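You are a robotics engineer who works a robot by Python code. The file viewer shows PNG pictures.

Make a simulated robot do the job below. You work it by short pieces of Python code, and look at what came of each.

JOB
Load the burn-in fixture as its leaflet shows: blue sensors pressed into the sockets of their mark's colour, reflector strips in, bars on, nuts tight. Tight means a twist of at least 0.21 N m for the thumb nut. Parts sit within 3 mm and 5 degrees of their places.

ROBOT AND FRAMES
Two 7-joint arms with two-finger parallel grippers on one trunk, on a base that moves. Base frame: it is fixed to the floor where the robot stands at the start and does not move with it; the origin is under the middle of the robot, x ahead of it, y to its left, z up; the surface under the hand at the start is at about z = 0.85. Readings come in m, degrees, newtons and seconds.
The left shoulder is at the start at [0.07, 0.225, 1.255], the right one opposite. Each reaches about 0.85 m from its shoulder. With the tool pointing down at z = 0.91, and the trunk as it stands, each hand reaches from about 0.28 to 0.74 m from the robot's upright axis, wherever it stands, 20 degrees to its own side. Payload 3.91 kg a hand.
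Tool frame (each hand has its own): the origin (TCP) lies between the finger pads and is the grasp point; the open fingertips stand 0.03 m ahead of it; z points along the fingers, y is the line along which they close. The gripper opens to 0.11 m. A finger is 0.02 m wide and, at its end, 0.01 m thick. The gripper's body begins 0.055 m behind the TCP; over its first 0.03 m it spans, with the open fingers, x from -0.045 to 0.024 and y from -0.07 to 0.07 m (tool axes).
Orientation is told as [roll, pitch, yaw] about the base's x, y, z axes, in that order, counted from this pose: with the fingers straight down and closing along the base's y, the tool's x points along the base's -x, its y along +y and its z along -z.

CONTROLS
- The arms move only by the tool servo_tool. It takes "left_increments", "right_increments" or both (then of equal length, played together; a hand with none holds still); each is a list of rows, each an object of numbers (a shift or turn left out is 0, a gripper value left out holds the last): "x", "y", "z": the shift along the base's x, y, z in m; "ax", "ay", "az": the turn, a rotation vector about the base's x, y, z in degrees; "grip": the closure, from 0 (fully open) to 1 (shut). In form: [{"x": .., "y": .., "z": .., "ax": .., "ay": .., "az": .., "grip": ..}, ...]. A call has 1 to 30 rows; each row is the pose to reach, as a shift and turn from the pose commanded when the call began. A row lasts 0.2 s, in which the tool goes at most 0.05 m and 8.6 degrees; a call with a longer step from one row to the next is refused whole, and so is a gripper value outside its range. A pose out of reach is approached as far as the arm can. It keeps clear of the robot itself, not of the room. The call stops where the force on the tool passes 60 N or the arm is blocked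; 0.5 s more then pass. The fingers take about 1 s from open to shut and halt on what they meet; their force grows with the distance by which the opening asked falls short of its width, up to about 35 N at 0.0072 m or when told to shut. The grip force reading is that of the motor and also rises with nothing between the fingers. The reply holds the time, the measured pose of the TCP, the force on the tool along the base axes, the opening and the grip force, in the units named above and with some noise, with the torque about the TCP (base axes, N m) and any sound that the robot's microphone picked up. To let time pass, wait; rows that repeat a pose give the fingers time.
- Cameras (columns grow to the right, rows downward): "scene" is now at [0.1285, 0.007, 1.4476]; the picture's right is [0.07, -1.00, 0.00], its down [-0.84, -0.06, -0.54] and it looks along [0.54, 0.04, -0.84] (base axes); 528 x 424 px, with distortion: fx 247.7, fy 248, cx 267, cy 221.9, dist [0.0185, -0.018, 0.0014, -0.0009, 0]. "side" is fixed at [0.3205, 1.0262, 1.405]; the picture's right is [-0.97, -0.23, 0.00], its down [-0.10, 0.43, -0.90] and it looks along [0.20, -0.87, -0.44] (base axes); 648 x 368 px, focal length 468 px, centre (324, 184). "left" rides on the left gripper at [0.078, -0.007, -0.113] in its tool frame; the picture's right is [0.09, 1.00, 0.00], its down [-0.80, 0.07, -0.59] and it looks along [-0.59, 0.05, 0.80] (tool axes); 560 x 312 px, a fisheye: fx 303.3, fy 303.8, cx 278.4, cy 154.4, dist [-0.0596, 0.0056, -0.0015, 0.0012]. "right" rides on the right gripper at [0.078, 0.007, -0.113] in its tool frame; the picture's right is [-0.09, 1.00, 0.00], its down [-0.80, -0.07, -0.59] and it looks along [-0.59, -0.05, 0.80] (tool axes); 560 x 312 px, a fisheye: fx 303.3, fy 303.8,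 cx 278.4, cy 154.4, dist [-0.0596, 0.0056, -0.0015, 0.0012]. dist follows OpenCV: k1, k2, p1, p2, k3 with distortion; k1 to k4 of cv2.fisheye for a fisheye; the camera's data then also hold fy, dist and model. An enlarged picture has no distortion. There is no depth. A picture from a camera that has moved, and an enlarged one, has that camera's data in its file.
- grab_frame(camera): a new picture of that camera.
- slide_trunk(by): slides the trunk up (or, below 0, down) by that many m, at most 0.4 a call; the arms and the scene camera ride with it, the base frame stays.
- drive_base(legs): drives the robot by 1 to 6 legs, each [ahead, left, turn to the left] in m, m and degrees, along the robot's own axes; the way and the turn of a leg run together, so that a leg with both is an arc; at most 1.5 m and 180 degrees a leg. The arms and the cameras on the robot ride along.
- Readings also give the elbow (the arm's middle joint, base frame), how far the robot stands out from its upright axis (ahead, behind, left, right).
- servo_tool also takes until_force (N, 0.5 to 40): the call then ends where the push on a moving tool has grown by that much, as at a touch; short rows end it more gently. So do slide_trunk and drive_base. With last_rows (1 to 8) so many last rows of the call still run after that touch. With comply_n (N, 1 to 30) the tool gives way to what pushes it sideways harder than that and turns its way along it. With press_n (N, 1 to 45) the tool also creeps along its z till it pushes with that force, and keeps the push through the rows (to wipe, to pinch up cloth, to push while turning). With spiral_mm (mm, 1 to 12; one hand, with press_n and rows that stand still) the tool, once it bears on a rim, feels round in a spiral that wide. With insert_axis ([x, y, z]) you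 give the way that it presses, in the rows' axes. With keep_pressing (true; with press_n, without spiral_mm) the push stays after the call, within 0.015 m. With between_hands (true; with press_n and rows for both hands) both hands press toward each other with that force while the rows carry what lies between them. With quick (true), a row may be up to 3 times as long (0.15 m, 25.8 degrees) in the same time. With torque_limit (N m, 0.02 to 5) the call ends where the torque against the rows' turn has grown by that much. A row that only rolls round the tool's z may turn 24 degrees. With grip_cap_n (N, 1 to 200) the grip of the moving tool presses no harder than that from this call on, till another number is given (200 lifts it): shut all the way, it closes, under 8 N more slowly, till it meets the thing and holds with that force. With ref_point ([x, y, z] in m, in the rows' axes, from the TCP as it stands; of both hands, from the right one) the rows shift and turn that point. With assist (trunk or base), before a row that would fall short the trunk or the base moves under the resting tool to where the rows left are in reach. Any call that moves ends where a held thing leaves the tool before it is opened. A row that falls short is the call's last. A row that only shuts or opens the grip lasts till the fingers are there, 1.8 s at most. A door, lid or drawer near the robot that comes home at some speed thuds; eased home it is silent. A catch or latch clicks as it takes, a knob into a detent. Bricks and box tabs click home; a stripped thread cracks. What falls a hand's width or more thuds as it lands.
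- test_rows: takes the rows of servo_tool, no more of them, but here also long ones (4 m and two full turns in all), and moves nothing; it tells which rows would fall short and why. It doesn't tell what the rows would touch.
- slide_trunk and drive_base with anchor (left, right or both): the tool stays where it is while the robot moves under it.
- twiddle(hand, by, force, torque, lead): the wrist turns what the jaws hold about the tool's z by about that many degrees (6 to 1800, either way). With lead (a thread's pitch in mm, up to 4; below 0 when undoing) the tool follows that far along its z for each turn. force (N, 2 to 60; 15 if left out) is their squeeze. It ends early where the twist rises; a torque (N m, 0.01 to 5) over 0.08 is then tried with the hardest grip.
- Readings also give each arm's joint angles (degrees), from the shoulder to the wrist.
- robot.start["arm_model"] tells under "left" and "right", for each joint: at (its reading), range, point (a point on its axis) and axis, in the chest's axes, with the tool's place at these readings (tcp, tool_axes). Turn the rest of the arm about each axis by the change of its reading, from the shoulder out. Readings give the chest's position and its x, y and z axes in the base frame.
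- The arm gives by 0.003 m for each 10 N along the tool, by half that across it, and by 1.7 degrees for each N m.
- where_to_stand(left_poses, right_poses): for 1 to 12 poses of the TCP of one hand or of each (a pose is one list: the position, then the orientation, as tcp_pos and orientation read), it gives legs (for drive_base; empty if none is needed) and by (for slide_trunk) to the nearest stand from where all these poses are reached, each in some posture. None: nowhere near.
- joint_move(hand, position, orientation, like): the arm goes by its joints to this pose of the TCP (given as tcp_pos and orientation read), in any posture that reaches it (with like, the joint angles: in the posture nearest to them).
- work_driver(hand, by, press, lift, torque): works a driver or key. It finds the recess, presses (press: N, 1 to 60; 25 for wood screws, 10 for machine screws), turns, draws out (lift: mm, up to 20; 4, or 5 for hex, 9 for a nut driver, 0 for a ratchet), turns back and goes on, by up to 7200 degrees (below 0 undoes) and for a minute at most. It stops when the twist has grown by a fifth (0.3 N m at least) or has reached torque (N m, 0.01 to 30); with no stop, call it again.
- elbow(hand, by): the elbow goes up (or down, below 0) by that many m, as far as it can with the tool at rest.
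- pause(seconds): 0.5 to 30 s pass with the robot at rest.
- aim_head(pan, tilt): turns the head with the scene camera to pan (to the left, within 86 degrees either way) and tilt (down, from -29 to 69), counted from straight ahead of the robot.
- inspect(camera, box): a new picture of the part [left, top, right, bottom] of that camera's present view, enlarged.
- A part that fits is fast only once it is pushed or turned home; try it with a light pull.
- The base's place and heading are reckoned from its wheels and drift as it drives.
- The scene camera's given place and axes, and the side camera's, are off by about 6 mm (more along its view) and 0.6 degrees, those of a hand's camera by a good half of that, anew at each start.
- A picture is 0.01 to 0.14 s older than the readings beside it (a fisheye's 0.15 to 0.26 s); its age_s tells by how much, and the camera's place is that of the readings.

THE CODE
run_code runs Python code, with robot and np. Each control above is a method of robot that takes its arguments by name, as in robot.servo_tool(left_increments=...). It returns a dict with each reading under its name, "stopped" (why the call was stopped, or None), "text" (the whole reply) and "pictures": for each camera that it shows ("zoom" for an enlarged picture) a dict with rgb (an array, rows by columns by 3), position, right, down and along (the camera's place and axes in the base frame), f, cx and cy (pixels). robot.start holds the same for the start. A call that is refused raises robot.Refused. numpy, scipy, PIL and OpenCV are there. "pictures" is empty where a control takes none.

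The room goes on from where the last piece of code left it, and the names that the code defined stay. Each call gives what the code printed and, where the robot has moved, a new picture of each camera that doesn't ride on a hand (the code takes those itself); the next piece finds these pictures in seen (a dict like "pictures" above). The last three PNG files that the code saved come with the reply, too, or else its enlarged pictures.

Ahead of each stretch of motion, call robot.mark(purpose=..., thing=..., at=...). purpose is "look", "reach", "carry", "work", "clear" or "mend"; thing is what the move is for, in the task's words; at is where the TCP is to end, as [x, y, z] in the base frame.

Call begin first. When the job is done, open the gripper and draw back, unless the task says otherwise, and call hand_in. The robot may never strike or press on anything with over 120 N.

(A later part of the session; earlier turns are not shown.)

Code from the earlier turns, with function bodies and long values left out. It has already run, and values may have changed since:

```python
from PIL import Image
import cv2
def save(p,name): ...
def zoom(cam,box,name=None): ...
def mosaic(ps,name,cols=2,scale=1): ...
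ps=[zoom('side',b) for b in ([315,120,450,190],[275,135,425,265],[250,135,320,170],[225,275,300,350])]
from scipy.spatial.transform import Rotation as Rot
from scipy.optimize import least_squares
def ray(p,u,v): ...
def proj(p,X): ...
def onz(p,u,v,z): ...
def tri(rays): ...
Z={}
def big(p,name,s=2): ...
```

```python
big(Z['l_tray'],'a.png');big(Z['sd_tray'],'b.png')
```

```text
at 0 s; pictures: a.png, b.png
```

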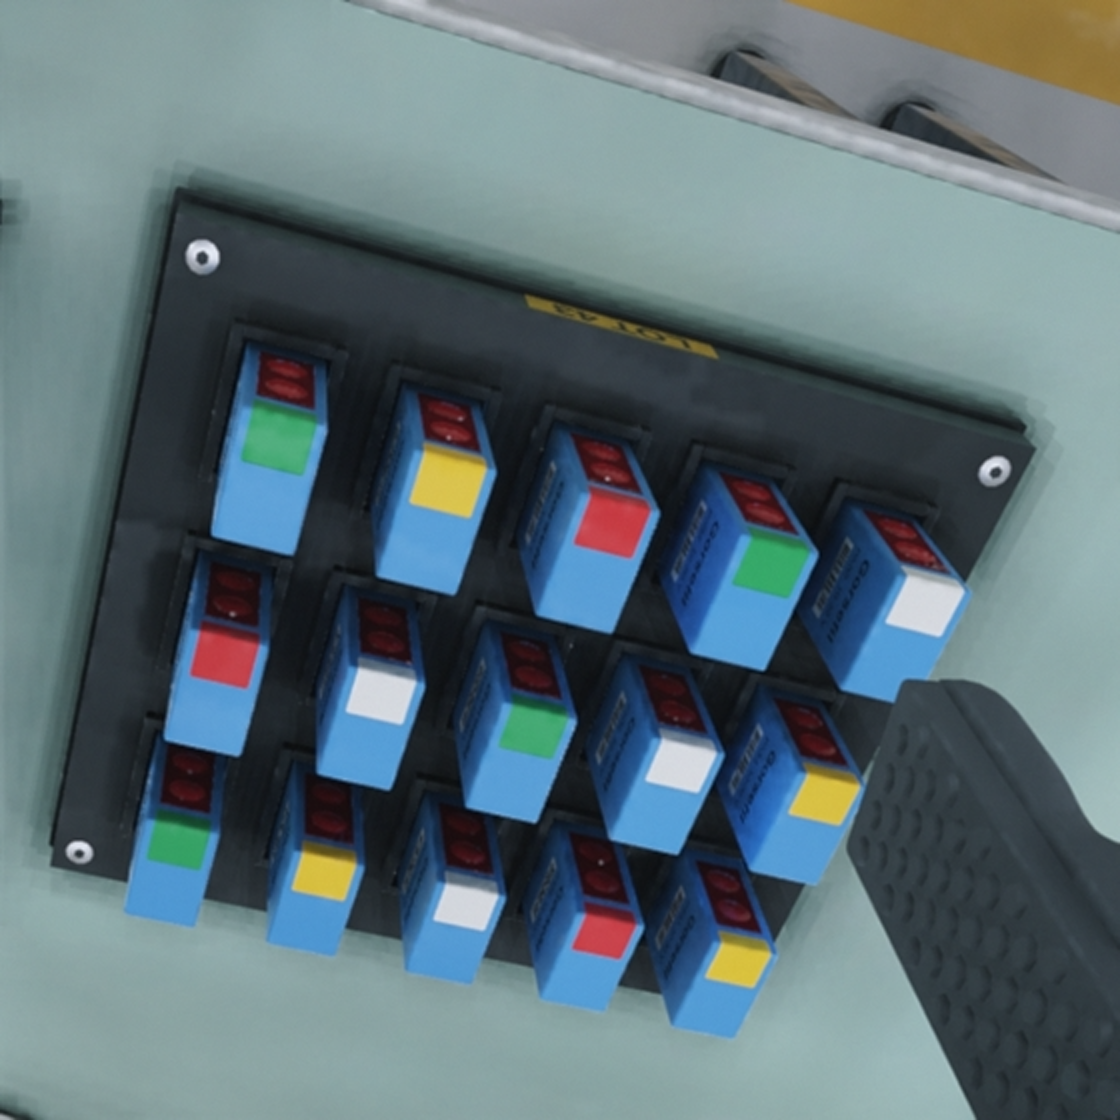

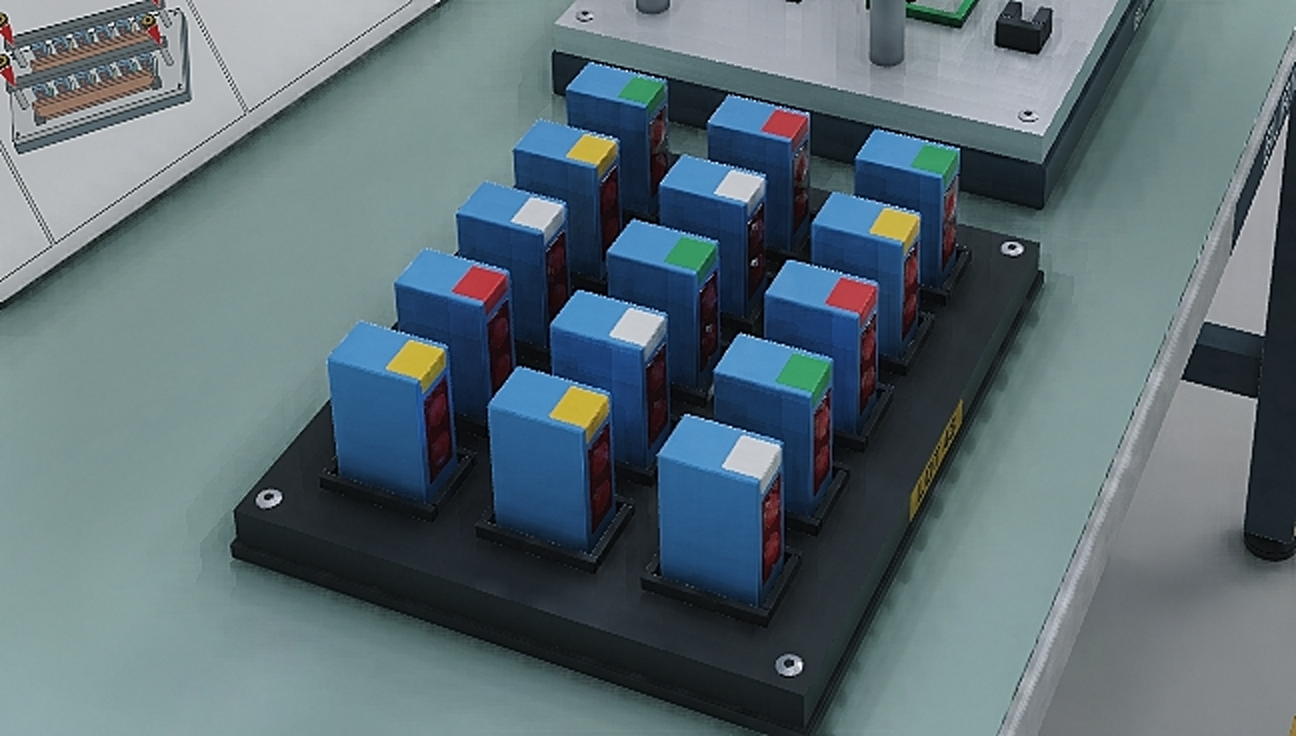

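```python
OBS=[]  # (camname, pic meta, name, u, v, sigma_px)
def meta(p): return {a:b for a,b in p.items() if a!='rgb'}
def add(cam,p,d,s=2,sig=0.6):
    for n,(u,v) in d.items(): OBS.append((cam,meta(p),n,u/s,v/s,sig))
add('scene',Z['sc_fixL'],dict(F0=(646,173),F1=(787,200),F2=(932,226),N0=(528,446),N1=(681,477),N2=(836,509),N3=(994,541),sNL=(216,619),tFR=(268,160),pNL=(296,290)))
add('scene',Z['sc_fixR'],dict(F1=(58,55),F2=(195,80),F3=(334,106),F4=(476,132),F5=(619,159),N2=(104,348),N3=(255,378),N4=(407,409),N5=(562,440),sFR=(825,159),sNR=(744,716),pFR=(796,61),pNR=(747,368),rNL=(1037,812)))
add('scene',Z['sc_tray'],dict(tNL=(66,582),tNR=(691,718),tFR=(935,265),sNL=(888,695),pNL=(961,388)))
add('side',Z['sd_fix'],dict(sFL=(295,525),sNL=(783,636),sNR=(1017,227),sFR=(630,162),F0=(401,455),N1=(691,450),pFL=(365,342),pNL=(631,392),pFR=(664,39),rNL=(1048,208),rFL=(510,121),n0=(353,96),n1=(249,82),n2=(154,50)))
add('left',Z['l_fix'],dict(N5=(359,521),N4=(476,548),N3=(588,574),N2=(696,600),N1=(801,625),N0=(902,649),F5=(430,728),F4=(530,748),F3=(627,768),F2=(721,788),sNR=(100,281),sNL=(1051,531),sFL=(1014,870),rFL=(241,821),n0=(325,941),n1=(363,1008),n2=(364,1071)))
add('right',Z['r_fix'],dict(N5=(231,262),N4=(353,275),N3=(475,288),N2=(595,301),N1=(714,313),N0=(830,326),F5=(204,567),F4=(308,576),F3=(410,586),F2=(511,595),F1=(611,604),F0=(710,613),sFR=(60,590),sFL=(828,657),tFR=(966,602),pNR=(90,181),pFL=(934,646),n0=(14,1072)))
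add('left',Z['l_tray'],dict(tNR=(202,257),tNL=(995,471),tFR=(79,852)))
add('side',Z['sd_tray'],dict(tFL=(269,497),tNL=(789,664),tNR=(1012,247),sFL=(585,15),sNL=(1028,115)))
CAMS=['scene','side','left','right']
DELTA={c:np.zeros(6) for c in CAMS}
def cor(p,cam,d=None):
    d=DELTA[cam] if d is None else d
    R=np.stack([p['right'],p['down'],p['along']],1)
    U,_,Vt=np.linalg.svd(R);R=U@Vt
    R2=R@Rot.from_rotvec(d[3:]).as_matrix()
    q=dict(p);q['position']=np.array(p['position'])+R@d[:3];q['right'],q['down'],q['along']=R2.T
    return q
PTS={}
def bundle(extra=None,verbose=True):
    names=sorted({o[2] for o in OBS if len({(b[0],tuple(np.round(b[1]['position'],2))) for b in OBS if b[2]==o[2]})>=2})
    obs=[o for o in OBS if o[2] in names]
    X0=[tri([ray(cor(o[1],o[0]),o[3],o[4]) for o in obs if o[2]==n])[0] for n in names]
    x0=np.concatenate([DELTA[c] for c in CAMS]+X0)
    groups={}
    for o in obs: groups.setdefault((o[0],tuple(o[1]['position']),o[1]['f'],o[1]['cx'],o[1]['cy']),[]).append(o)
    def f(x):
        D={c:x[6*i:6*i+6] for i,c in enumerate(CAMS)};P=dict(zip(names,x[24:].reshape(-1,3)))
        r=[]
        for g in groups.values():
            q=cor(g[0][1],g[0][0],D[g[0][0]])
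            r.append(((proj(q,np.array([P[o[2]] for o in g]))-np.array([[o[3],o[4]] for o in g]))/np.array([[o[5]] for o in g])).ravel())
        for c in CAMS:
            k=1 if c in('scene','side') else .55
            r.append(D[c]/(k*np.array([.0035,.0035,.006,.006,.006,.006])))
        # level plate
        hs=[P[n][2] for n in names if n[0] in 'FN' and len(n)==2]
        r.append((np.array(hs)-np.mean(hs))/.0003)
        hs=[P[n][2] for n in names if n in('sFL','sFR','sNL','sNR')]
        r.append((np.array(hs)-np.mean(hs))/.0003)
        if extra: r.append(extra(D,P))
        return np.concatenate(r)
    s=least_squares(f,x0,loss='soft_l1',x_scale=.001)
    for i,c in enumerate(CAMS): DELTA[c]=s.x[6*i:6*i+6].copy()
    PTS.update(dict(zip(names,s.x[24:].reshape(-1,3))))
    cov=np.linalg.inv(s.jac.T@s.jac);sd=np.sqrt(np.diag(cov))
    if verbose:
        print('rms',np.sqrt(np.mean(s.fun**2)))
        for i,c in enumerate(CAMS): print(c,DELTA[c][:3]*1e3,np.degrees(DELTA[c][3:]))
        for i,n in enumerate(names): print(n,PTS[n],sd[24+3*i:27+3*i]*1e3)
    for o in obs:
        e=proj(cor(o[1],o[0]),PTS[o[2]])[0]-o[3:5]
        if np.linalg.norm(e)>2.5*o[5]: print('res',o[0],o[2],e)
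bundle()
```

```text
rms 10.099774418386072
scene [ 13.7069  -1.0126 -11.4961] [0.0683 0.3511 0.46  ]
side [-2.5803 -0.4495  1.1115] [-0.0758 -0.1838  0.1334]
left [ 0.2322 -0.1296  3.4027] [-0.0448  0.2599 -0.0155]
right [ 0.7339 -0.9533 -2.4813] [ 0.117   0.1396 -0.006 ]
F0 [0.5684 0.1663 0.8834] [2.485  1.7803 3.1815]
F1 [0.5606 0.1209 0.8834] [2.4861 1.8069 3.1893]
F2 [0.5532 0.0753 0.8835] [2.4721 1.863  3.1875]
F3 [0.5454 0.0298 0.8835] [2.4754 1.9647 3.1887]
F4 [ 0.5377 -0.0157  0.8835] [2.4859 2.0975 3.1909]
F5 [ 0.5301 -0.0612  0.8835] [2.4957 2.2489 3.1937]
N0 [0.4673 0.1831 0.8835] [2.2715 1.6648 3.1822]
N1 [0.4595 0.1376 0.8836] [2.2668 1.6883 3.1738]
N2 [0.452  0.0921 0.8835] [2.2671 1.7464 3.1781]
N3 [0.4444 0.0465 0.8834] [2.2769 1.8432 3.1785]
N4 [0.4368 0.001  0.8834] [2.294  1.9719 3.1816]
N5 [ 0.4293 -0.0444  0.8835] [2.3148 2.1291 3.1824]
n0 [ 0.6881 -0.1799  0.8835] [3.2618 3.4673 3.7043]
n1 [ 0.7584 -0.2213  0.8677] [3.7452 4.1002 3.9292]
n2 [ 0.8237 -0.2535  0.8679] [4.1103 4.4211 4.0084]
pFL [0.5679 0.2129 0.9573] [2.4369 1.7744 2.9233]
pFR [ 0.5147 -0.1043  0.9578] [2.553  2.3671 3.1095]
pNL [0.4668 0.2288 0.9576] [2.2212 1.6244 2.9105]
pNR [ 0.4137 -0.0873  0.9577] [2.274  2.2003 2.9934]
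rFL [ 0.6165 -0.2249  0.8575] [3.2    4.1582 4.0078]
rNL [ 0.3356 -0.1789  0.8568] [2.4532 2.72   3.5307]
sFL [0.5927 0.2264 0.8843] [2.5448 1.8028 3.1732]
sFR [ 0.5336 -0.1259  0.8843] [2.564  2.5179 3.2009]
sNL [0.4066 0.2574 0.8842] [2.1714 1.6195 3.1451]
sNR [ 0.3478 -0.0948  0.8843] [2.3228 2.3068 3.1904]
tFR [0.5772 0.2919 0.8694] [2.523  1.8174 3.3196]
tNL [0.4376 0.5288 0.8692] [2.2875 2.3366 3.2033]
tNR [0.403  0.3207 0.8694] [2.1805 1.6973 3.1833]
res left n0 [13.2477  3.6496]
res right n0 [ -0.8904 -86.6418]
at 0 s; pictures: none, as the robot has not moved
```

```python
OBS[:]=[o for o in OBS if not(o[0]=='right' and o[2]=='n0')]
bundle()
# sensor top far corners in the left zoom and scene zoom
L=cor(Z['l_tray'],'left');S=cor(Z['sc_tray'],'scene');D=cor(Z['sd_tray'],'side')
def T(*a): 
    X,e=tri([ray(p,u/2,v/2) for p,u,v in a]);return X,np.round(np.array(e)*1e3,1)
print('NR sensor far-right',T((L,211,538),(S,651,486),(D,874,129)))
print('NR sensor far-left',T((L,293,555),(S,592,477),(D,855,157)))
print('NL sensor far-left',T((L,893,701),(S,107,379),(D,657,454)))
print('NL sensor far-right',T((L,838,690),(S,162,389),(D,686,414)))
print('FR far-right',T((L,125,913),(S,819,199),(D,587,63)))
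print('FL far-left',T((L,733,1037),(S,318,107),(D,328,358)))
```

```text
rms 0.4373427046491314
scene [ 13.5934  -0.8691 -11.6268] [0.0657 0.4078 0.4652]
side [-2.9521 -0.7422  1.0715] [-0.1083 -0.1722  0.1189]
left [ 0.2519 -0.2221  4.0089] [-0.0355  0.201   0.0003]
right [ 0.7435 -0.9042 -2.6629] [ 0.0676  0.083  -0.0807]
F0 [0.5686 0.1658 0.8829] [2.5423 1.7326 3.2772]
F1 [0.5608 0.1204 0.8829] [2.5413 1.7578 3.2846]
F2 [0.5534 0.0748 0.8829] [2.5263 1.8161 3.2831]
F3 [0.5457 0.0293 0.8829] [2.5301 1.9198 3.2841]
F4 [ 0.5379 -0.0164  0.883 ] [2.5366 2.0553 3.2864]
F5 [ 0.5303 -0.0619  0.883 ] [2.5443 2.2044 3.2888]
N0 [0.4675 0.1827 0.8829] [2.3358 1.6331 3.278 ]
N1 [0.4597 0.1372 0.883 ] [2.3294 1.6585 3.2697]
N2 [0.4521 0.0917 0.8829] [2.3284 1.7181 3.2744]
N3 [0.4445 0.046  0.8829] [2.3362 1.8161 3.2747]
N4 [0.437  0.0005 0.8828] [2.3501 1.9455 3.2776]
N5 [ 0.4294 -0.045   0.8829] [2.3672 2.1012 3.2781]
n0 [ 0.6989 -0.2149  0.8672] [3.5055 3.9087 3.9558]
n1 [ 0.7593 -0.2235  0.8662] [3.7749 4.0052 3.9848]
n2 [ 0.8248 -0.2559  0.8663] [4.1365 4.3125 4.0584]
pFL [0.5681 0.2126 0.9568] [2.4974 1.7301 3.0247]
pFR [ 0.515  -0.1049  0.9571] [2.5946 2.331  3.1954]
pNL [0.467  0.2284 0.9571] [2.2881 1.599  3.0143]
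pNR [ 0.4137 -0.0879  0.9573] [2.3318 2.1845 3.0977]
rFL [ 0.6171 -0.2271  0.856 ] [3.2453 4.1155 4.0903]
rNL [ 0.3356 -0.1797  0.856 ] [2.4939 2.6995 3.6142]
sFL [0.593  0.226  0.8837] [2.6023 1.7478 3.2693]
sFR [ 0.5339 -0.1267  0.8837] [2.6145 2.4685 3.2984]
sNL [0.4068 0.257  0.8837] [2.2417 1.5994 3.2433]
sNR [ 0.3478 -0.0954  0.8837] [2.3697 2.2915 3.2856]
tFR [0.5774 0.2914 0.8689] [2.5757 1.7696 3.4051]
tNL [0.4379 0.5284 0.8686] [2.3587 2.3152 3.3016]
tNR [0.4032 0.3204 0.8689] [2.253  1.6789 3.282 ]
NR sensor far-right (array([0.4532, 0.3281, 0.918 ]), array([0.5, 0.4, 0.4]))
NR sensor far-left (array([0.4559, 0.347 , 0.9179]), array([0.1, 0.3, 0.3]))
NL sensor far-left (array([0.4824, 0.5033, 0.9164]), array([2.3, 2.2, 0.9]))
NL sensor far-right (array([0.4792, 0.4862, 0.9175]), array([0.7, 0.6, 0.2]))
FR far-right (array([0.5641, 0.3102, 0.9177]), array([0.7, 0.6, 0.5]))
FL far-left (array([0.5932, 0.4867, 0.9173]), array([0.2, 0.1, 0.1]))
at 0 s; pictures: none, as the robot has not moved
```

```python
def fixframe():
    H=np.array([PTS[r+str(i)] for r in 'FN' for i in range(6)])
    d=(H[0]+H[6]-H[5]-H[11])+0.6*(H[1]+H[7]-H[4]-H[10]);yaw=np.arctan2(d[1],d[0])-np.pi/2
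    c=np.mean([PTS[k] for k in('sFL','sFR','sNL','sNR')],0)
    return c,yaw
FC,FY=fixframe();print(FC,np.degrees(FY))
def Rz(a): return np.array([[np.cos(a),-np.sin(a),0],[np.sin(a),np.cos(a),0],[0,0,1]])
def W(a,b,z): 
    p=FC+Rz(FY)@np.array([a,b,0]);p[2]=z;return p
def Fx(p):
    q=Rz(-FY)@(np.array(p)-FC);q[2]=p[2];return q
for n in sorted(PTS): print(n,Fx(PTS[n])*1e3)
def ortho(q,a0,a1,b0,b1,z,res=0.00025,grid=0.01):
    # up = +a (far), left = +b
    A=np.arange(a1,a0,-res)-res/2;B=np.arange(b1,b0,-res)-res/2
    BB,AA=np.meshgrid(B,A)
    P=np.stack([AA.ravel(),BB.ravel(),0*AA.ravel()],1)@Rz(FY).T+FC;P[:,2]=z
    uv=proj(q,P).reshape(len(A),len(B),2).astype(np.float32)-0.5
    im=cv2.remap(q['rgb'],uv[...,0],uv[...,1],cv2.INTER_CUBIC)
    if grid:
        o=im.copy()
        for a in np.arange(np.ceil(a0/grid)*grid,a1,grid):
            y=int(round((a1-a)/res));cv2.line(o,(0,y),(len(B),y),(255,0,255),1);cv2.putText(im,'%d'%round(a*1e3),(0,y-2),0,.38,(255,255,0),1);cv2.putText(o,'%d'%round(a*1e3),(0,y-2),0,.38,(255,255,0),1)
        for b in np.arange(np.ceil(b0/grid)*grid,b1,grid):
            x=int(round((b1-b)/res));cv2.line(o,(x,0),(x,len(A)),(255,0,255),1);cv2.putText(im,'%d'%round(b*1e3),(x+1,12),0,.38,(255,255,0),1);cv2.putText(o,'%d'%round(b*1e3),(x+1,12),0,.38,(255,255,0),1)
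        im=cv2.addWeighted(im,.7,o,.3,0)
    return im
Image.fromarray(ortho(cor(Z['l_tray'],'left'),-0.09,0.09,0.23,0.46,0.918,0.0002)).save('a.png')
Image.fromarray(ortho(cor(Z['r_fix'],'right'),-0.1,0.1,-0.19,0.19,0.887,0.00025)).save('b.png')
```

```text
[0.4704 0.0652 0.8837] -9.504709959973551
F0 [ 80.3133 115.4631 882.8771]
F1 [ 80.12    69.3725 882.878 ]
F2 [ 80.2974  23.1668 882.9086]
F3 [ 80.1865 -23.0223 882.9142]
F4 [ 80.0912 -69.3159 882.9605]
F5 [  80.1477 -115.4813  882.9539]
N0 [-22.2562 115.3976 882.915 ]
N1 [-22.448   69.1989 882.9876]
N2 [-22.3418  23.0515 882.8998]
N3 [-22.3305 -23.212  882.8714]
N4 [-22.2492 -69.405  882.842 ]
N5 [ -22.1925 -115.4559  882.9147]
n0 [ 271.6807 -238.5914  867.1606]
n1 [ 332.6468 -237.0661  866.2287]
n2 [ 402.5747 -258.1707  866.3356]
pFL [ 72.0886 161.5228 956.8251]
pFR [  72.1225 -160.4485  957.1405]
pNL [-30.256  160.4003 957.0839]
pNR [ -30.5548 -160.3828  957.2536]
rFL [ 192.9792 -264.0729  856.0067]
rNL [ -92.4743 -263.8245  856.0078]
sFL [ 94.3637 178.8226 883.6864]
sFR [  94.3428 -178.798   883.7138]
sNL [-94.3861 178.6471 883.6545]
sNR [ -94.3203 -178.6717  883.7359]
tFR [ 68.2131 240.7577 868.9485]
tNL [-108.5524  451.4792  868.5917]
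tNR [-108.4023  240.5453  868.8616]
at 0 s; pictures: a.png, b.png
```

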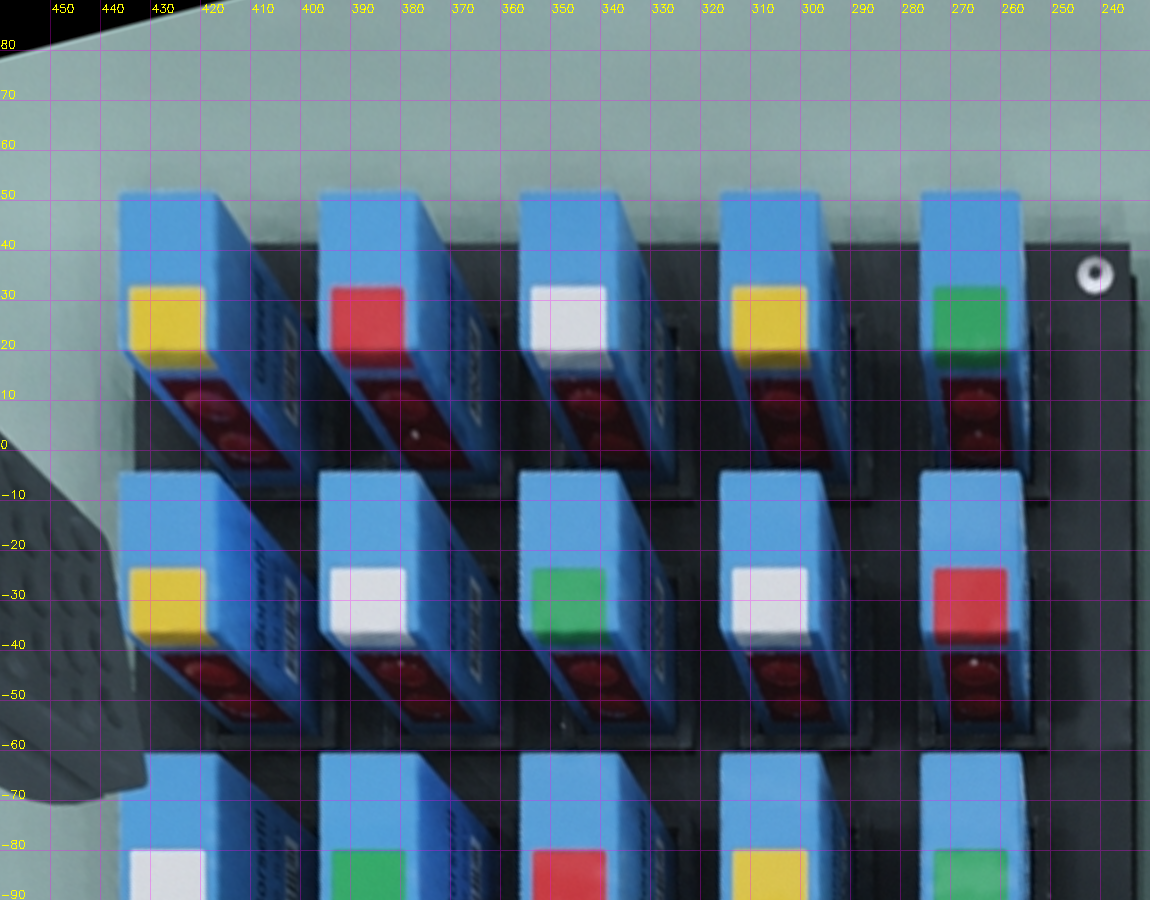

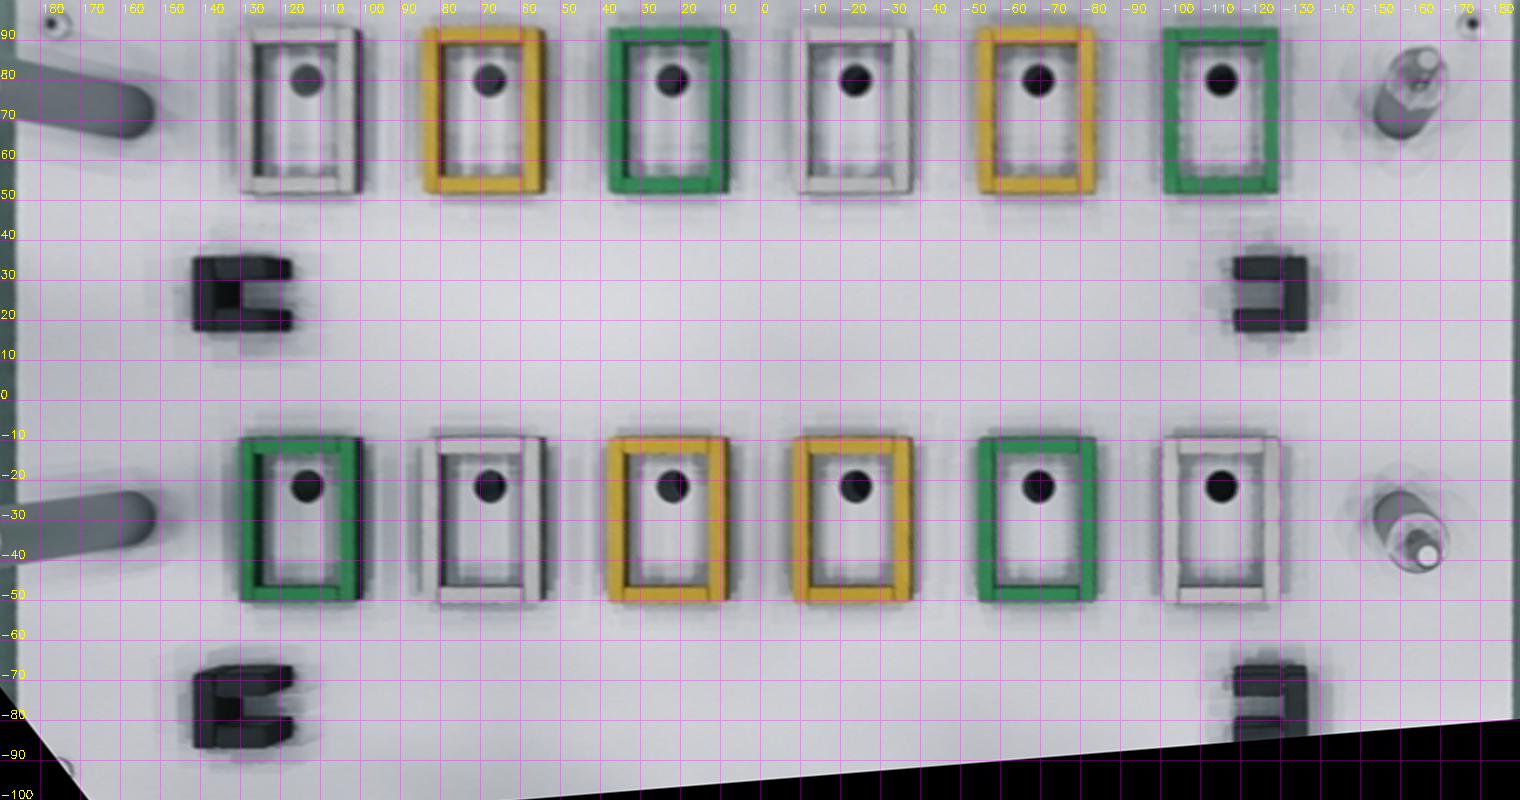

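```python
Z['sc_gr']=zoom('scene',[270,45,375,145]);big(Z['sc_gr'],'a.png')
Z['sd_gr']=zoom('side',[315,0,480,170]);big(Z['sd_gr'],'b.png')
def slot(r,c): return W([-0.0765,-0.0203,0.0358][r],0.4264-0.0401*c,0.918)
yd=np.degrees(FY)
lp=[list(slot(r,c))+[0,0,yd] for r in(0,2) for c in(0,4)]+[list(W(a,b,0.933))+[0,0,yd] for a in(.0724,-.03) for b in(.1155,-.1155)]+[list(slot(2,0)+[0,0,.09])+[0,0,yd]]
print(robot.where_to_stand(left_poses=[[float(x) for x in p] for p in lp])['text'])
for n in('n0','n1','n2'):
    p=PTS[n].copy();p[2]=0.89
    print(n,robot.where_to_stand(right_poses=[[float(x) for x in p]+[0,0,yd]])['text'])
```

```text
legs: [[0.0, 0.0, -15.0]]
by: 0.0
n0 legs: [[0.15, 0.0, 0.0]]
by: 0.0
n1 legs: [[0.225, 0.0, 0.0]]
by: 0.0
n2 legs: [[0.3, 0.0, 0.0]]
by: 0.0
at 0 s; pictures: scene, side, a.png, b.png
```

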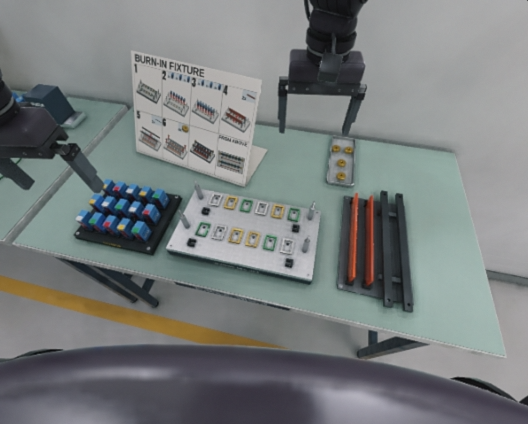

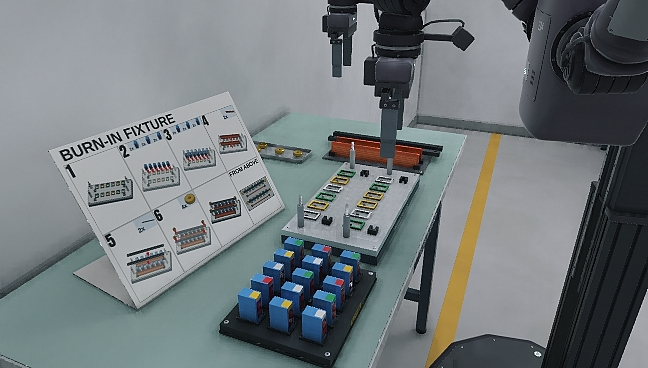

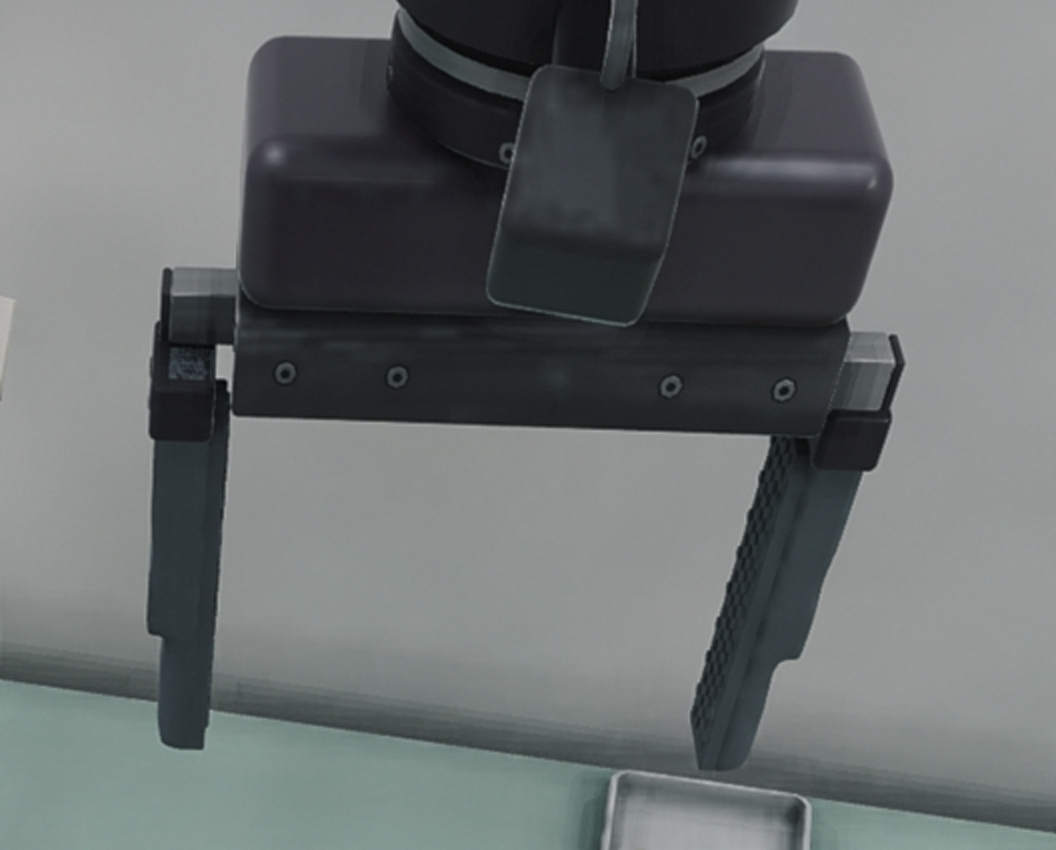

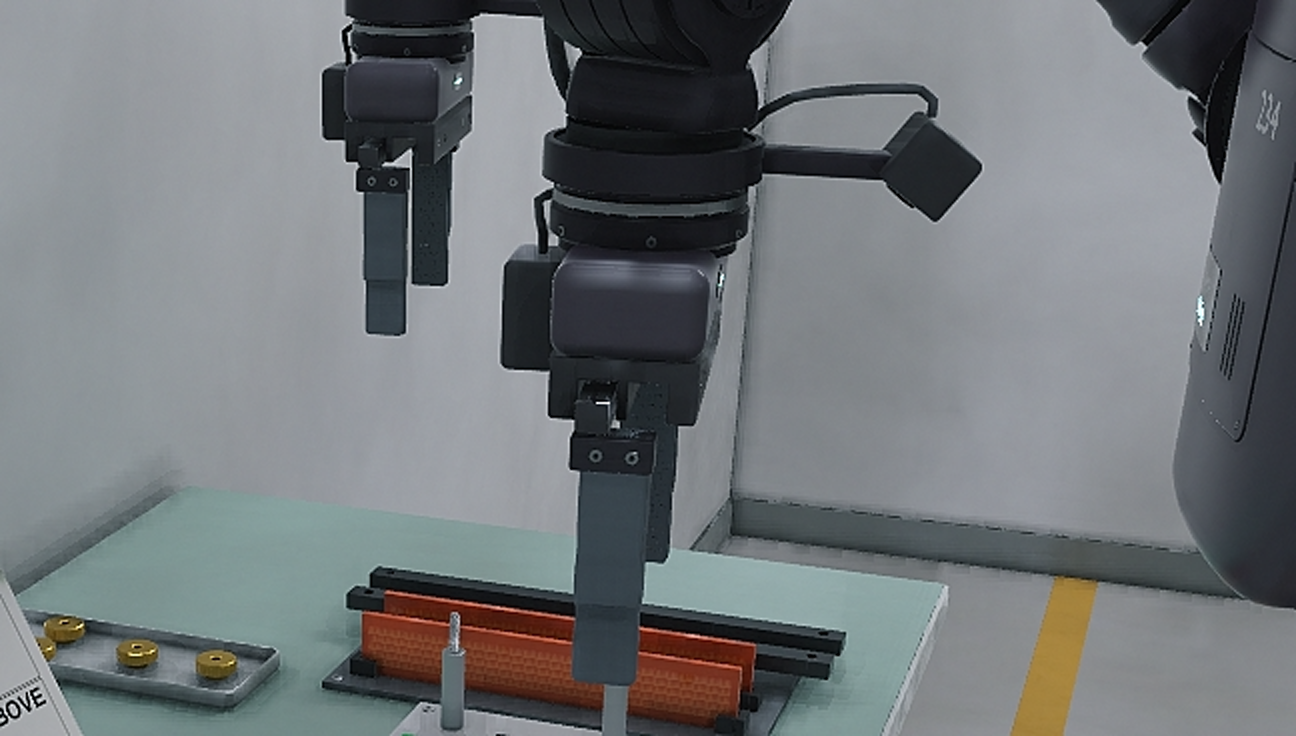

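```python
ST=dict(robot.start)
R0=np.diag([-1.,1,-1])
def ori2R(o): return Rot.from_euler('xyz',o,degrees=True)
def pose(h): return np.array(ST[h+'_tcp_pos'],float),ori2R(ST[h+'_orientation'])
def row(h,p,R,g=None,base=None):
    p0,Ra=base or pose(h)
    d=np.array(p)-p0;rv=np.degrees((R*Ra.inv()).as_rotvec())
    r=dict(x=float(d[0]),y=float(d[1]),z=float(d[2]),ax=float(rv[0]),ay=float(rv[1]),az=float(rv[2]))
    if g is not None: r['grip']=float(g)
    return r
RF=ori2R([0,0,yd])
for nm,p in [('slot%d%d'%(r,c),slot(r,c)) for r in(0,2) for c in(0,4)]+[('sock',W(a,b,0.938)) for a in(.0724,-.03) for b in(.1155,-.1155)]:
    t=robot.test_rows(left_increments=[row('left',p+[0,0,.09],RF),row('left',p,RF)])
    print(nm,p,t['text'])
```

```text
slot00 [0.4653 0.4984 0.918 ] every row is in reach
slot04 [0.4388 0.3402 0.918 ] every row is in reach
slot20 [0.5761 0.4799 0.918 ] left hand would fall short: row 2 (row 2: joint 1, 2 at its end (1 is at the shoulder); short by 0.012 m and 0.0 degrees; another posture of the arm reaches the last pose; with assist the robot looks for a place from which the rows are in reach)
slot24 [0.5496 0.3217 0.918 ] every row is in reach
sock [0.5608 0.1672 0.938 ] left hand would fall short: row 1, 2 (row 1: joint 1, 2 at its end (1 is at the shoulder); short by 0.04 m and 1.0 degrees; another posture of the arm reaches the last pose; with assist the robot looks for a place from which the rows are in reach)
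sock [ 0.5227 -0.0606  0.938 ] left hand would fall short: row 1, 2 (row 1: joint 2, 5 at its end (1 is at the shoulder); short by 0.206 m and 5.0 degrees; the last pose is in reach with the trunk moved by 0.1 m; with assist the robot looks for a place from which the rows are in reach)
sock [0.4599 0.1841 0.938 ] every row is in reach
sock [ 0.4217 -0.0437  0.938 ] left hand would fall short: row 1, 2 (row 1: joint 1, 2, 5 at its end (1 is at the shoulder); short by 0.152 m and 3.0 degrees; another posture of the arm reaches the last pose; with assist the robot looks for a place from which the rows are in reach)
at 0 s; pictures: scene, side
```

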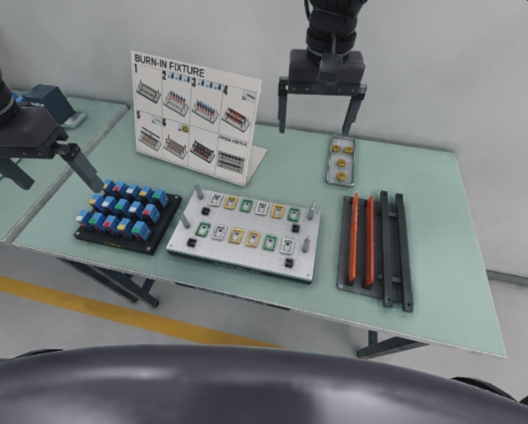

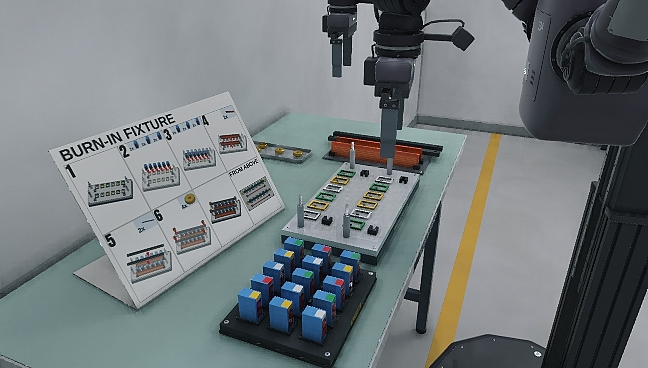

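```python
AM=robot.start['arm_model']
def rotm(ax,t):
    x,y,z=ax;c=np.cos(t);s=np.sin(t);C=1-c
    return np.array([[c+x*x*C,x*y*C-z*s,x*z*C+y*s],[y*x*C+z*s,c+y*y*C,y*z*C-x*s],[z*x*C-y*s,z*y*C+x*s,c+z*z*C]])
AMn={h:dict(at=np.array(m['at']),rg=np.array(m['range']),pt=np.array(m['point']),ax=np.array(m['axis'])/np.linalg.norm(m['axis'],axis=1)[:,None],tcp=np.array(m['tcp']),R=Rot.from_matrix(np.array(m['tool_axes']).T).as_matrix()) for h,m in AM.items()}
def fk(h,q,full=False):
    m=AMn[h];R=np.eye(3);t=np.zeros(3);P=[];A=[]
    for i in range(7):
        P.append(R@m['pt'][i]+t);A.append(R@m['ax'][i])
        Ri=rotm(m['ax'][i],np.radians(q[i]-m['at'][i]))
        t=t+R@(m['pt'][i]-Ri@m['pt'][i]);R=R@Ri
    p=R@m['tcp']+t;Rt=R@m['R']
    return (p,Rt,np.array(P),np.array(A)) if full else (p,Rt)
def chest(dx=0,dy=0,th=0,dz=0):
    C=np.array(robot.start['chest axes']).T;c=np.array(robot.start['chest position'])
    Rb=Rz(np.radians(th));return Rb@c+[dx,dy,dz],Rb@C
def ik(h,p,R,q0,ch,it=60,center=0.0):
    c,C=ch;pt=C.T@(p-c);Rt=C.T@R.as_matrix()@R0;m=AMn[h];q=np.array(q0,float)
    for k in range(it):
        pp,RR,P,A=fk(h,q,True)
        e=np.concatenate([pt-pp,0.3*Rot.from_matrix(Rt@RR.T).as_rotvec()])
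        J=np.vstack([np.cross(A,pp-P).T,0.3*A.T])
        mid=m['rg'].mean(1);half=(m['rg'][:,1]-m['rg'][:,0])/2
        marg=np.minimum(q-m['rg'][:,0],m['rg'][:,1]-q)
        g=-np.sign(q-mid)*np.exp(-marg/10)*center
        free=np.ones(7)
        for _ in range(3):
            Jf=J*free;Ji=Jf.T@np.linalg.inv(Jf@Jf.T+1e-4*np.eye(6))
            dq=np.degrees(Ji@e)+(np.eye(7)-Ji@Jf)@(g*free)*(k<it-8)
            bad=((q+dq>m['rg'][:,1])&(q>=m['rg'][:,1]-1e-6))|((q+dq<m['rg'][:,0])&(q<=m['rg'][:,0]+1e-6))
            if not (bad&(free>0)).any():break
            free[bad]=0
        dq*=min(1,15/max(1e-9,np.abs(dq).max()))
        q=np.clip(q+dq,m['rg'][:,0],m['rg'][:,1])
    marg=np.minimum(q-m['rg'][:,0],m['rg'][:,1]-q)
    return q,np.linalg.norm(e),marg.min(),C@P[3]+c
LP=[slot(0,0),slot(2,0),slot(2,0)+[0,0,.08],slot(2,4),slot(0,4)]+[W(a,b,z) for a in(.0724,-.03) for b in(.1155,-.1155) for z in(.938,1.02)]
for st in [(0,0,0,0),(0,0,0,.08),(0,0,0,.15),(0,0,-9.5,0),(0,0,-9.5,.08)]:
    print(st)
    for p in LP:
        q,e,mg,el=ik('left',p,RF,[90,30,-90,80,60,30,0],chest(*st),center=8)
        print('  ',p,np.round(q),round(e*1e3,1),round(mg),el)
```

```text
(0, 0, 0, 0)
   [0.4653 0.4984 0.918 ] [  71.   40. -145.    2.   84.  115. -146.] 111.1 0 [0.2888 0.4101 1.1634]
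   [0.5761 0.4799 0.918 ] [  75.   35. -147.    2.   84.  112. -140.] 103.9 0 [0.3107 0.387  1.175 ]
   [0.5761 0.4799 0.998 ] [  82.   35. -147.    2.   84.  115. -140.] 66.5 0 [0.3173 0.3878 1.2012]
   [0.5496 0.3217 0.918 ] [  75.   19. -147.    2.   84.  115. -124.] 113.0 0 [0.345  0.3098 1.1661]
   [0.4388 0.3402 0.918 ] [  70.   24. -147.    2.   84.  115. -129.] 166.2 0 [0.3272 0.335  1.1435]
   [0.5608 0.1672 0.938 ] [  76.    4. -147.    2.   84.  115. -109.] 112.5 0 [0.3584 0.2341 1.168 ]
   [0.5608 0.1672 1.02  ] [  82.    3. -147.    2.   84.  115. -108.] 100.4 0 [0.366  0.2309 1.1986]
   [ 0.5227 -0.0606  0.938 ] [  78.  -20. -147.    2.   84.  115.  -85.] 119.8 0 [0.3396 0.1136 1.1785]
   [ 0.5227 -0.0606  1.02  ] [ 129.  -18. -147.   78.  -22.   48. -172.] 2.8 0 [0.2992 0.1218 1.4211]
   [0.4599 0.1841 0.938 ] [  72.    5. -147.    2.   84.  115. -110.] 170.5 0 [0.3507 0.241  1.1465]
   [0.4599 0.1841 1.02  ] [  86.    8. -147.   15.   84.  115. -106.] 181.1 0 [0.3673 0.2546 1.2158]
   [ 0.4217 -0.0437  0.938 ] [  74.  -23. -147.    2.   84.  115.  -82.] 159.4 0 [0.3272 0.0972 1.1631]
   [ 0.4217 -0.0437  1.02  ] [  95.  -23. -147.   24.   84.  115.  -71.] 143.6 0 [0.3434 0.098  1.2609]
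(0, 0, 0, 0.08)
   [0.4653 0.4984 0.918 ] [  63.   42. -147.    2.   84.  101. -151.] 131.3 0 [0.2666 0.4185 1.2149]
   [0.5761 0.4799 0.918 ] [  69.   36. -147.    2.   84.  106. -143.] 147.1 0 [0.2987 0.39   1.2299]
   [0.5761 0.4799 0.998 ] [  75.   35. -147.    2.   84.  112. -140.] 103.9 0 [0.3107 0.387  1.255 ]
   [0.5496 0.3217 0.918 ] [  69.   20. -147.    2.   84.  113. -126.] 141.7 0 [0.3309 0.3178 1.2165]
   [0.4388 0.3402 0.918 ] [  63.   28. -147.    2.   84.  107. -140.] 193.6 0 [0.3053 0.356  1.2004]
   [0.5608 0.1672 0.938 ] [  71.    4. -147.    2.   84.  115. -110.] 140.4 0 [0.3492 0.2371 1.2221]
   [0.5608 0.1672 1.02  ] [  77.    4. -147.    2.   84.  115. -109.] 112.0 0 [0.3586 0.234  1.2487]
   [ 0.5227 -0.0606  0.938 ] [  72.  -17. -147.    2.   84.  115.  -87.] 160.1 0 [0.3345 0.1239 1.2312]
   [ 0.5227 -0.0606  1.02  ] [  78.  -23. -147.    2.   84.  115.  -81.] 123.6 0 [0.3337 0.0972 1.2637]
   [0.4599 0.1841 0.938 ] [  67.    6. -147.    2.   84.  115. -111.] 172.3 0 [0.3387 0.2442 1.1999]
   [0.4599 0.1841 1.02  ] [  72.    5. -147.    2.   84.  115. -110.] 170.6 0 [0.351  0.2409 1.2272]
   [ 0.4217 -0.0437  0.938 ] [  68.  -23. -147.    2.   84.  115.  -82.] 182.2 0 [0.3172 0.0972 1.2187]
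   [ 0.4217 -0.0437  1.02  ] [  74.  -23. -147.    2.   84.  115.  -82.] 159.1 0 [0.3275 0.0972 1.2437]
(0, 0, 0, 0.15)
   [0.4653 0.4984 0.918 ] [  57.   43. -147.    2.   84.   94. -154.] 161.4 0 [0.251  0.4204 1.2652]
   [0.5761 0.4799 0.918 ] [  64.   36. -147.    2.   84.  101. -145.] 188.2 0 [0.2862 0.3932 1.2802]
   [0.5761 0.4799 0.998 ] [  70.   35. -147.    2.   84.  107. -142.] 141.5 0 [0.3003 0.3896 1.3029]
   [0.5496 0.3217 0.918 ] [  64.   21. -147.    2.   84.  109. -129.] 177.1 0 [0.3188 0.3232 1.2666]
   [0.4388 0.3402 0.918 ] [  58.   27. -147.    2.   84.  104. -136.] 183.4 0 [0.2929 0.3489 1.2449]
   [0.5608 0.1672 0.938 ] [  67.    5. -147.    2.   84.  115. -110.] 175.0 0 [0.3403 0.2395 1.2725]
   [0.5608 0.1672 1.02  ] [  72.    4. -147.    2.   84.  115. -110.] 135.3 0 [0.3506 0.2366 1.2957]
   [ 0.5227 -0.0606  0.938 ] [  68.  -16. -147.    2.   84.  115.  -89.] 200.1 0 [0.3286 0.133  1.28  ]
   [ 0.5227 -0.0606  1.02  ] [  73.  -18. -147.    2.   84.  115.  -87.] 153.6 0 [0.3354 0.1223 1.3051]
   [0.4599 0.1841 0.938 ] [  62.    6. -147.    2.   84.  115. -112.] 187.1 0 [0.3278 0.2466 1.2505]
   [0.4599 0.1841 1.02  ] [  67.    6. -147.    2.   84.  115. -111.] 171.0 0 [0.3405 0.2438 1.2735]
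   [ 0.4217 -0.0437  0.938 ] [  63.  -17. -147.    2.   84.  115.  -88.] 205.2 0 [0.3156 0.1266 1.2603]
   [ 0.4217 -0.0437  1.02  ] [  69.  -23. -147.    2.   84.  115.  -82.] 177.8 0 [0.3187 0.0972 1.2921]
(0, 0, -9.5, 0)
   [0.4653 0.4984 0.918 ] [  64.   55. -147.    2.   84.  100. -153.] 112.6 0 [0.3002 0.4187 1.1584]
   [0.5761 0.4799 0.918 ] [  71.   47. -147.    2.   84.  107. -144.] 94.8 0 [0.3348 0.3869 1.1711]
   [0.5761 0.4799 0.998 ] [  81.   46. -147.    2.   84.  115. -141.] 66.4 0 [0.3483 0.381  1.2027]
   [0.5496 0.3217 0.918 ] [  72.   32. -147.    2.   84.  112. -131.] 153.2 0 [0.3712 0.3198 1.1633]
   [0.4388 0.3402 0.918 ] [  66.   38. -147.    2.   84.   94. -138.] 185.8 0 [0.3473 0.3473 1.138 ]
   [0.5608 0.1672 0.938 ] [  75.   14. -147.    2.   84.  115. -109.] 124.8 0 [0.3921 0.2228 1.161 ]
   [0.5608 0.1672 1.02  ] [  81.   14. -147.    2.   84.  115. -109.] 124.9 0 [0.4005 0.2215 1.1915]
   [ 0.5227 -0.0606  0.938 ] [  76.  -11. -147.    2.   84.  115.  -84.] 122.1 0 [0.3716 0.0954 1.1699]
   [ 0.5227 -0.0606  1.02  ] [  83.  -13. -147.    2.   84.  115.  -82.] 104.8 0 [0.3758 0.0864 1.2016]
   [0.4599 0.1841 0.938 ] [  70.   15. -147.    2.   84.  115. -111.] 193.4 0 [0.3832 0.2299 1.1383]
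   [0.4599 0.1841 1.02  ] [  89.   22. -147.   24.   84.  115. -105.] 209.2 0 [0.4019 0.2617 1.2307]
   [ 0.4217 -0.0437  0.938 ] [  72.  -15. -147.    2.   84.  115.  -81.] 175.8 0 [0.3577 0.0801 1.1515]
   [ 0.4217 -0.0437  1.02  ] [  98.  -13. -147.   31.   84.  115.  -67.] 169.8 0 [0.3798 0.0856 1.2766]
(0, 0, -9.5, 0.08)
   [0.4653 0.4984 0.918 ] [  54.   54. -147.    2.   84.   90. -156.] 124.7 0 [0.2828 0.4207 1.2128]
   [0.5761 0.4799 0.918 ] [  64.   48. -147.    2.   84.   99. -147.] 132.2 0 [0.3208 0.3906 1.2259]
   [0.5761 0.4799 0.998 ] [  71.   47. -147.    2.   84.  107. -144.] 94.8 0 [0.3348 0.3869 1.2511]
   [0.5496 0.3217 0.918 ] [  65.   32. -147.    2.   84.  107. -130.] 140.9 0 [0.358  0.318  1.2101]
   [0.4388 0.3402 0.918 ] [  59.   34. -140.    2.   84.  115. -133.] 184.8 0 [0.3406 0.3318 1.1904]
   [0.5608 0.1672 0.938 ] [  71.   12. -147.    2.   84.  115. -108.] 143.1 0 [0.3847 0.2159 1.2201]
   [0.5608 0.1672 1.02  ] [  75.   14. -147.    2.   84.  115. -109.] 124.6 0 [0.3924 0.2228 1.2417]
   [ 0.5227 -0.0606  0.938 ] [  71.  -10. -147.    2.   84.  115.  -86.] 152.3 0 [0.3654 0.105  1.2227]
   [ 0.5227 -0.0606  1.02  ] [  77.  -11. -147.    2.   84.  115.  -84.] 121.5 0 [0.3718 0.0952 1.2506]
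   [0.4599 0.1841 0.938 ] [  65.   13. -147.    2.   84.  115. -109.] 188.5 0 [0.3736 0.2216 1.1967]
   [0.4599 0.1841 1.02  ] [  70.   15. -147.    2.   84.  115. -111.] 193.7 0 [0.3835 0.2298 1.219 ]
   [ 0.4217 -0.0437  0.938 ] [  66.  -12. -147.    2.   84.  115.  -84.] 184.6 0 [0.3508 0.0939 1.2026]
   [ 0.4217 -0.0437  1.02  ] [  73.  -15. -147.    2.   84.  115.  -81.] 175.7 0 [0.3578 0.0797 1.2323]
at 0 s; pictures: none, as the robot has not moved
```

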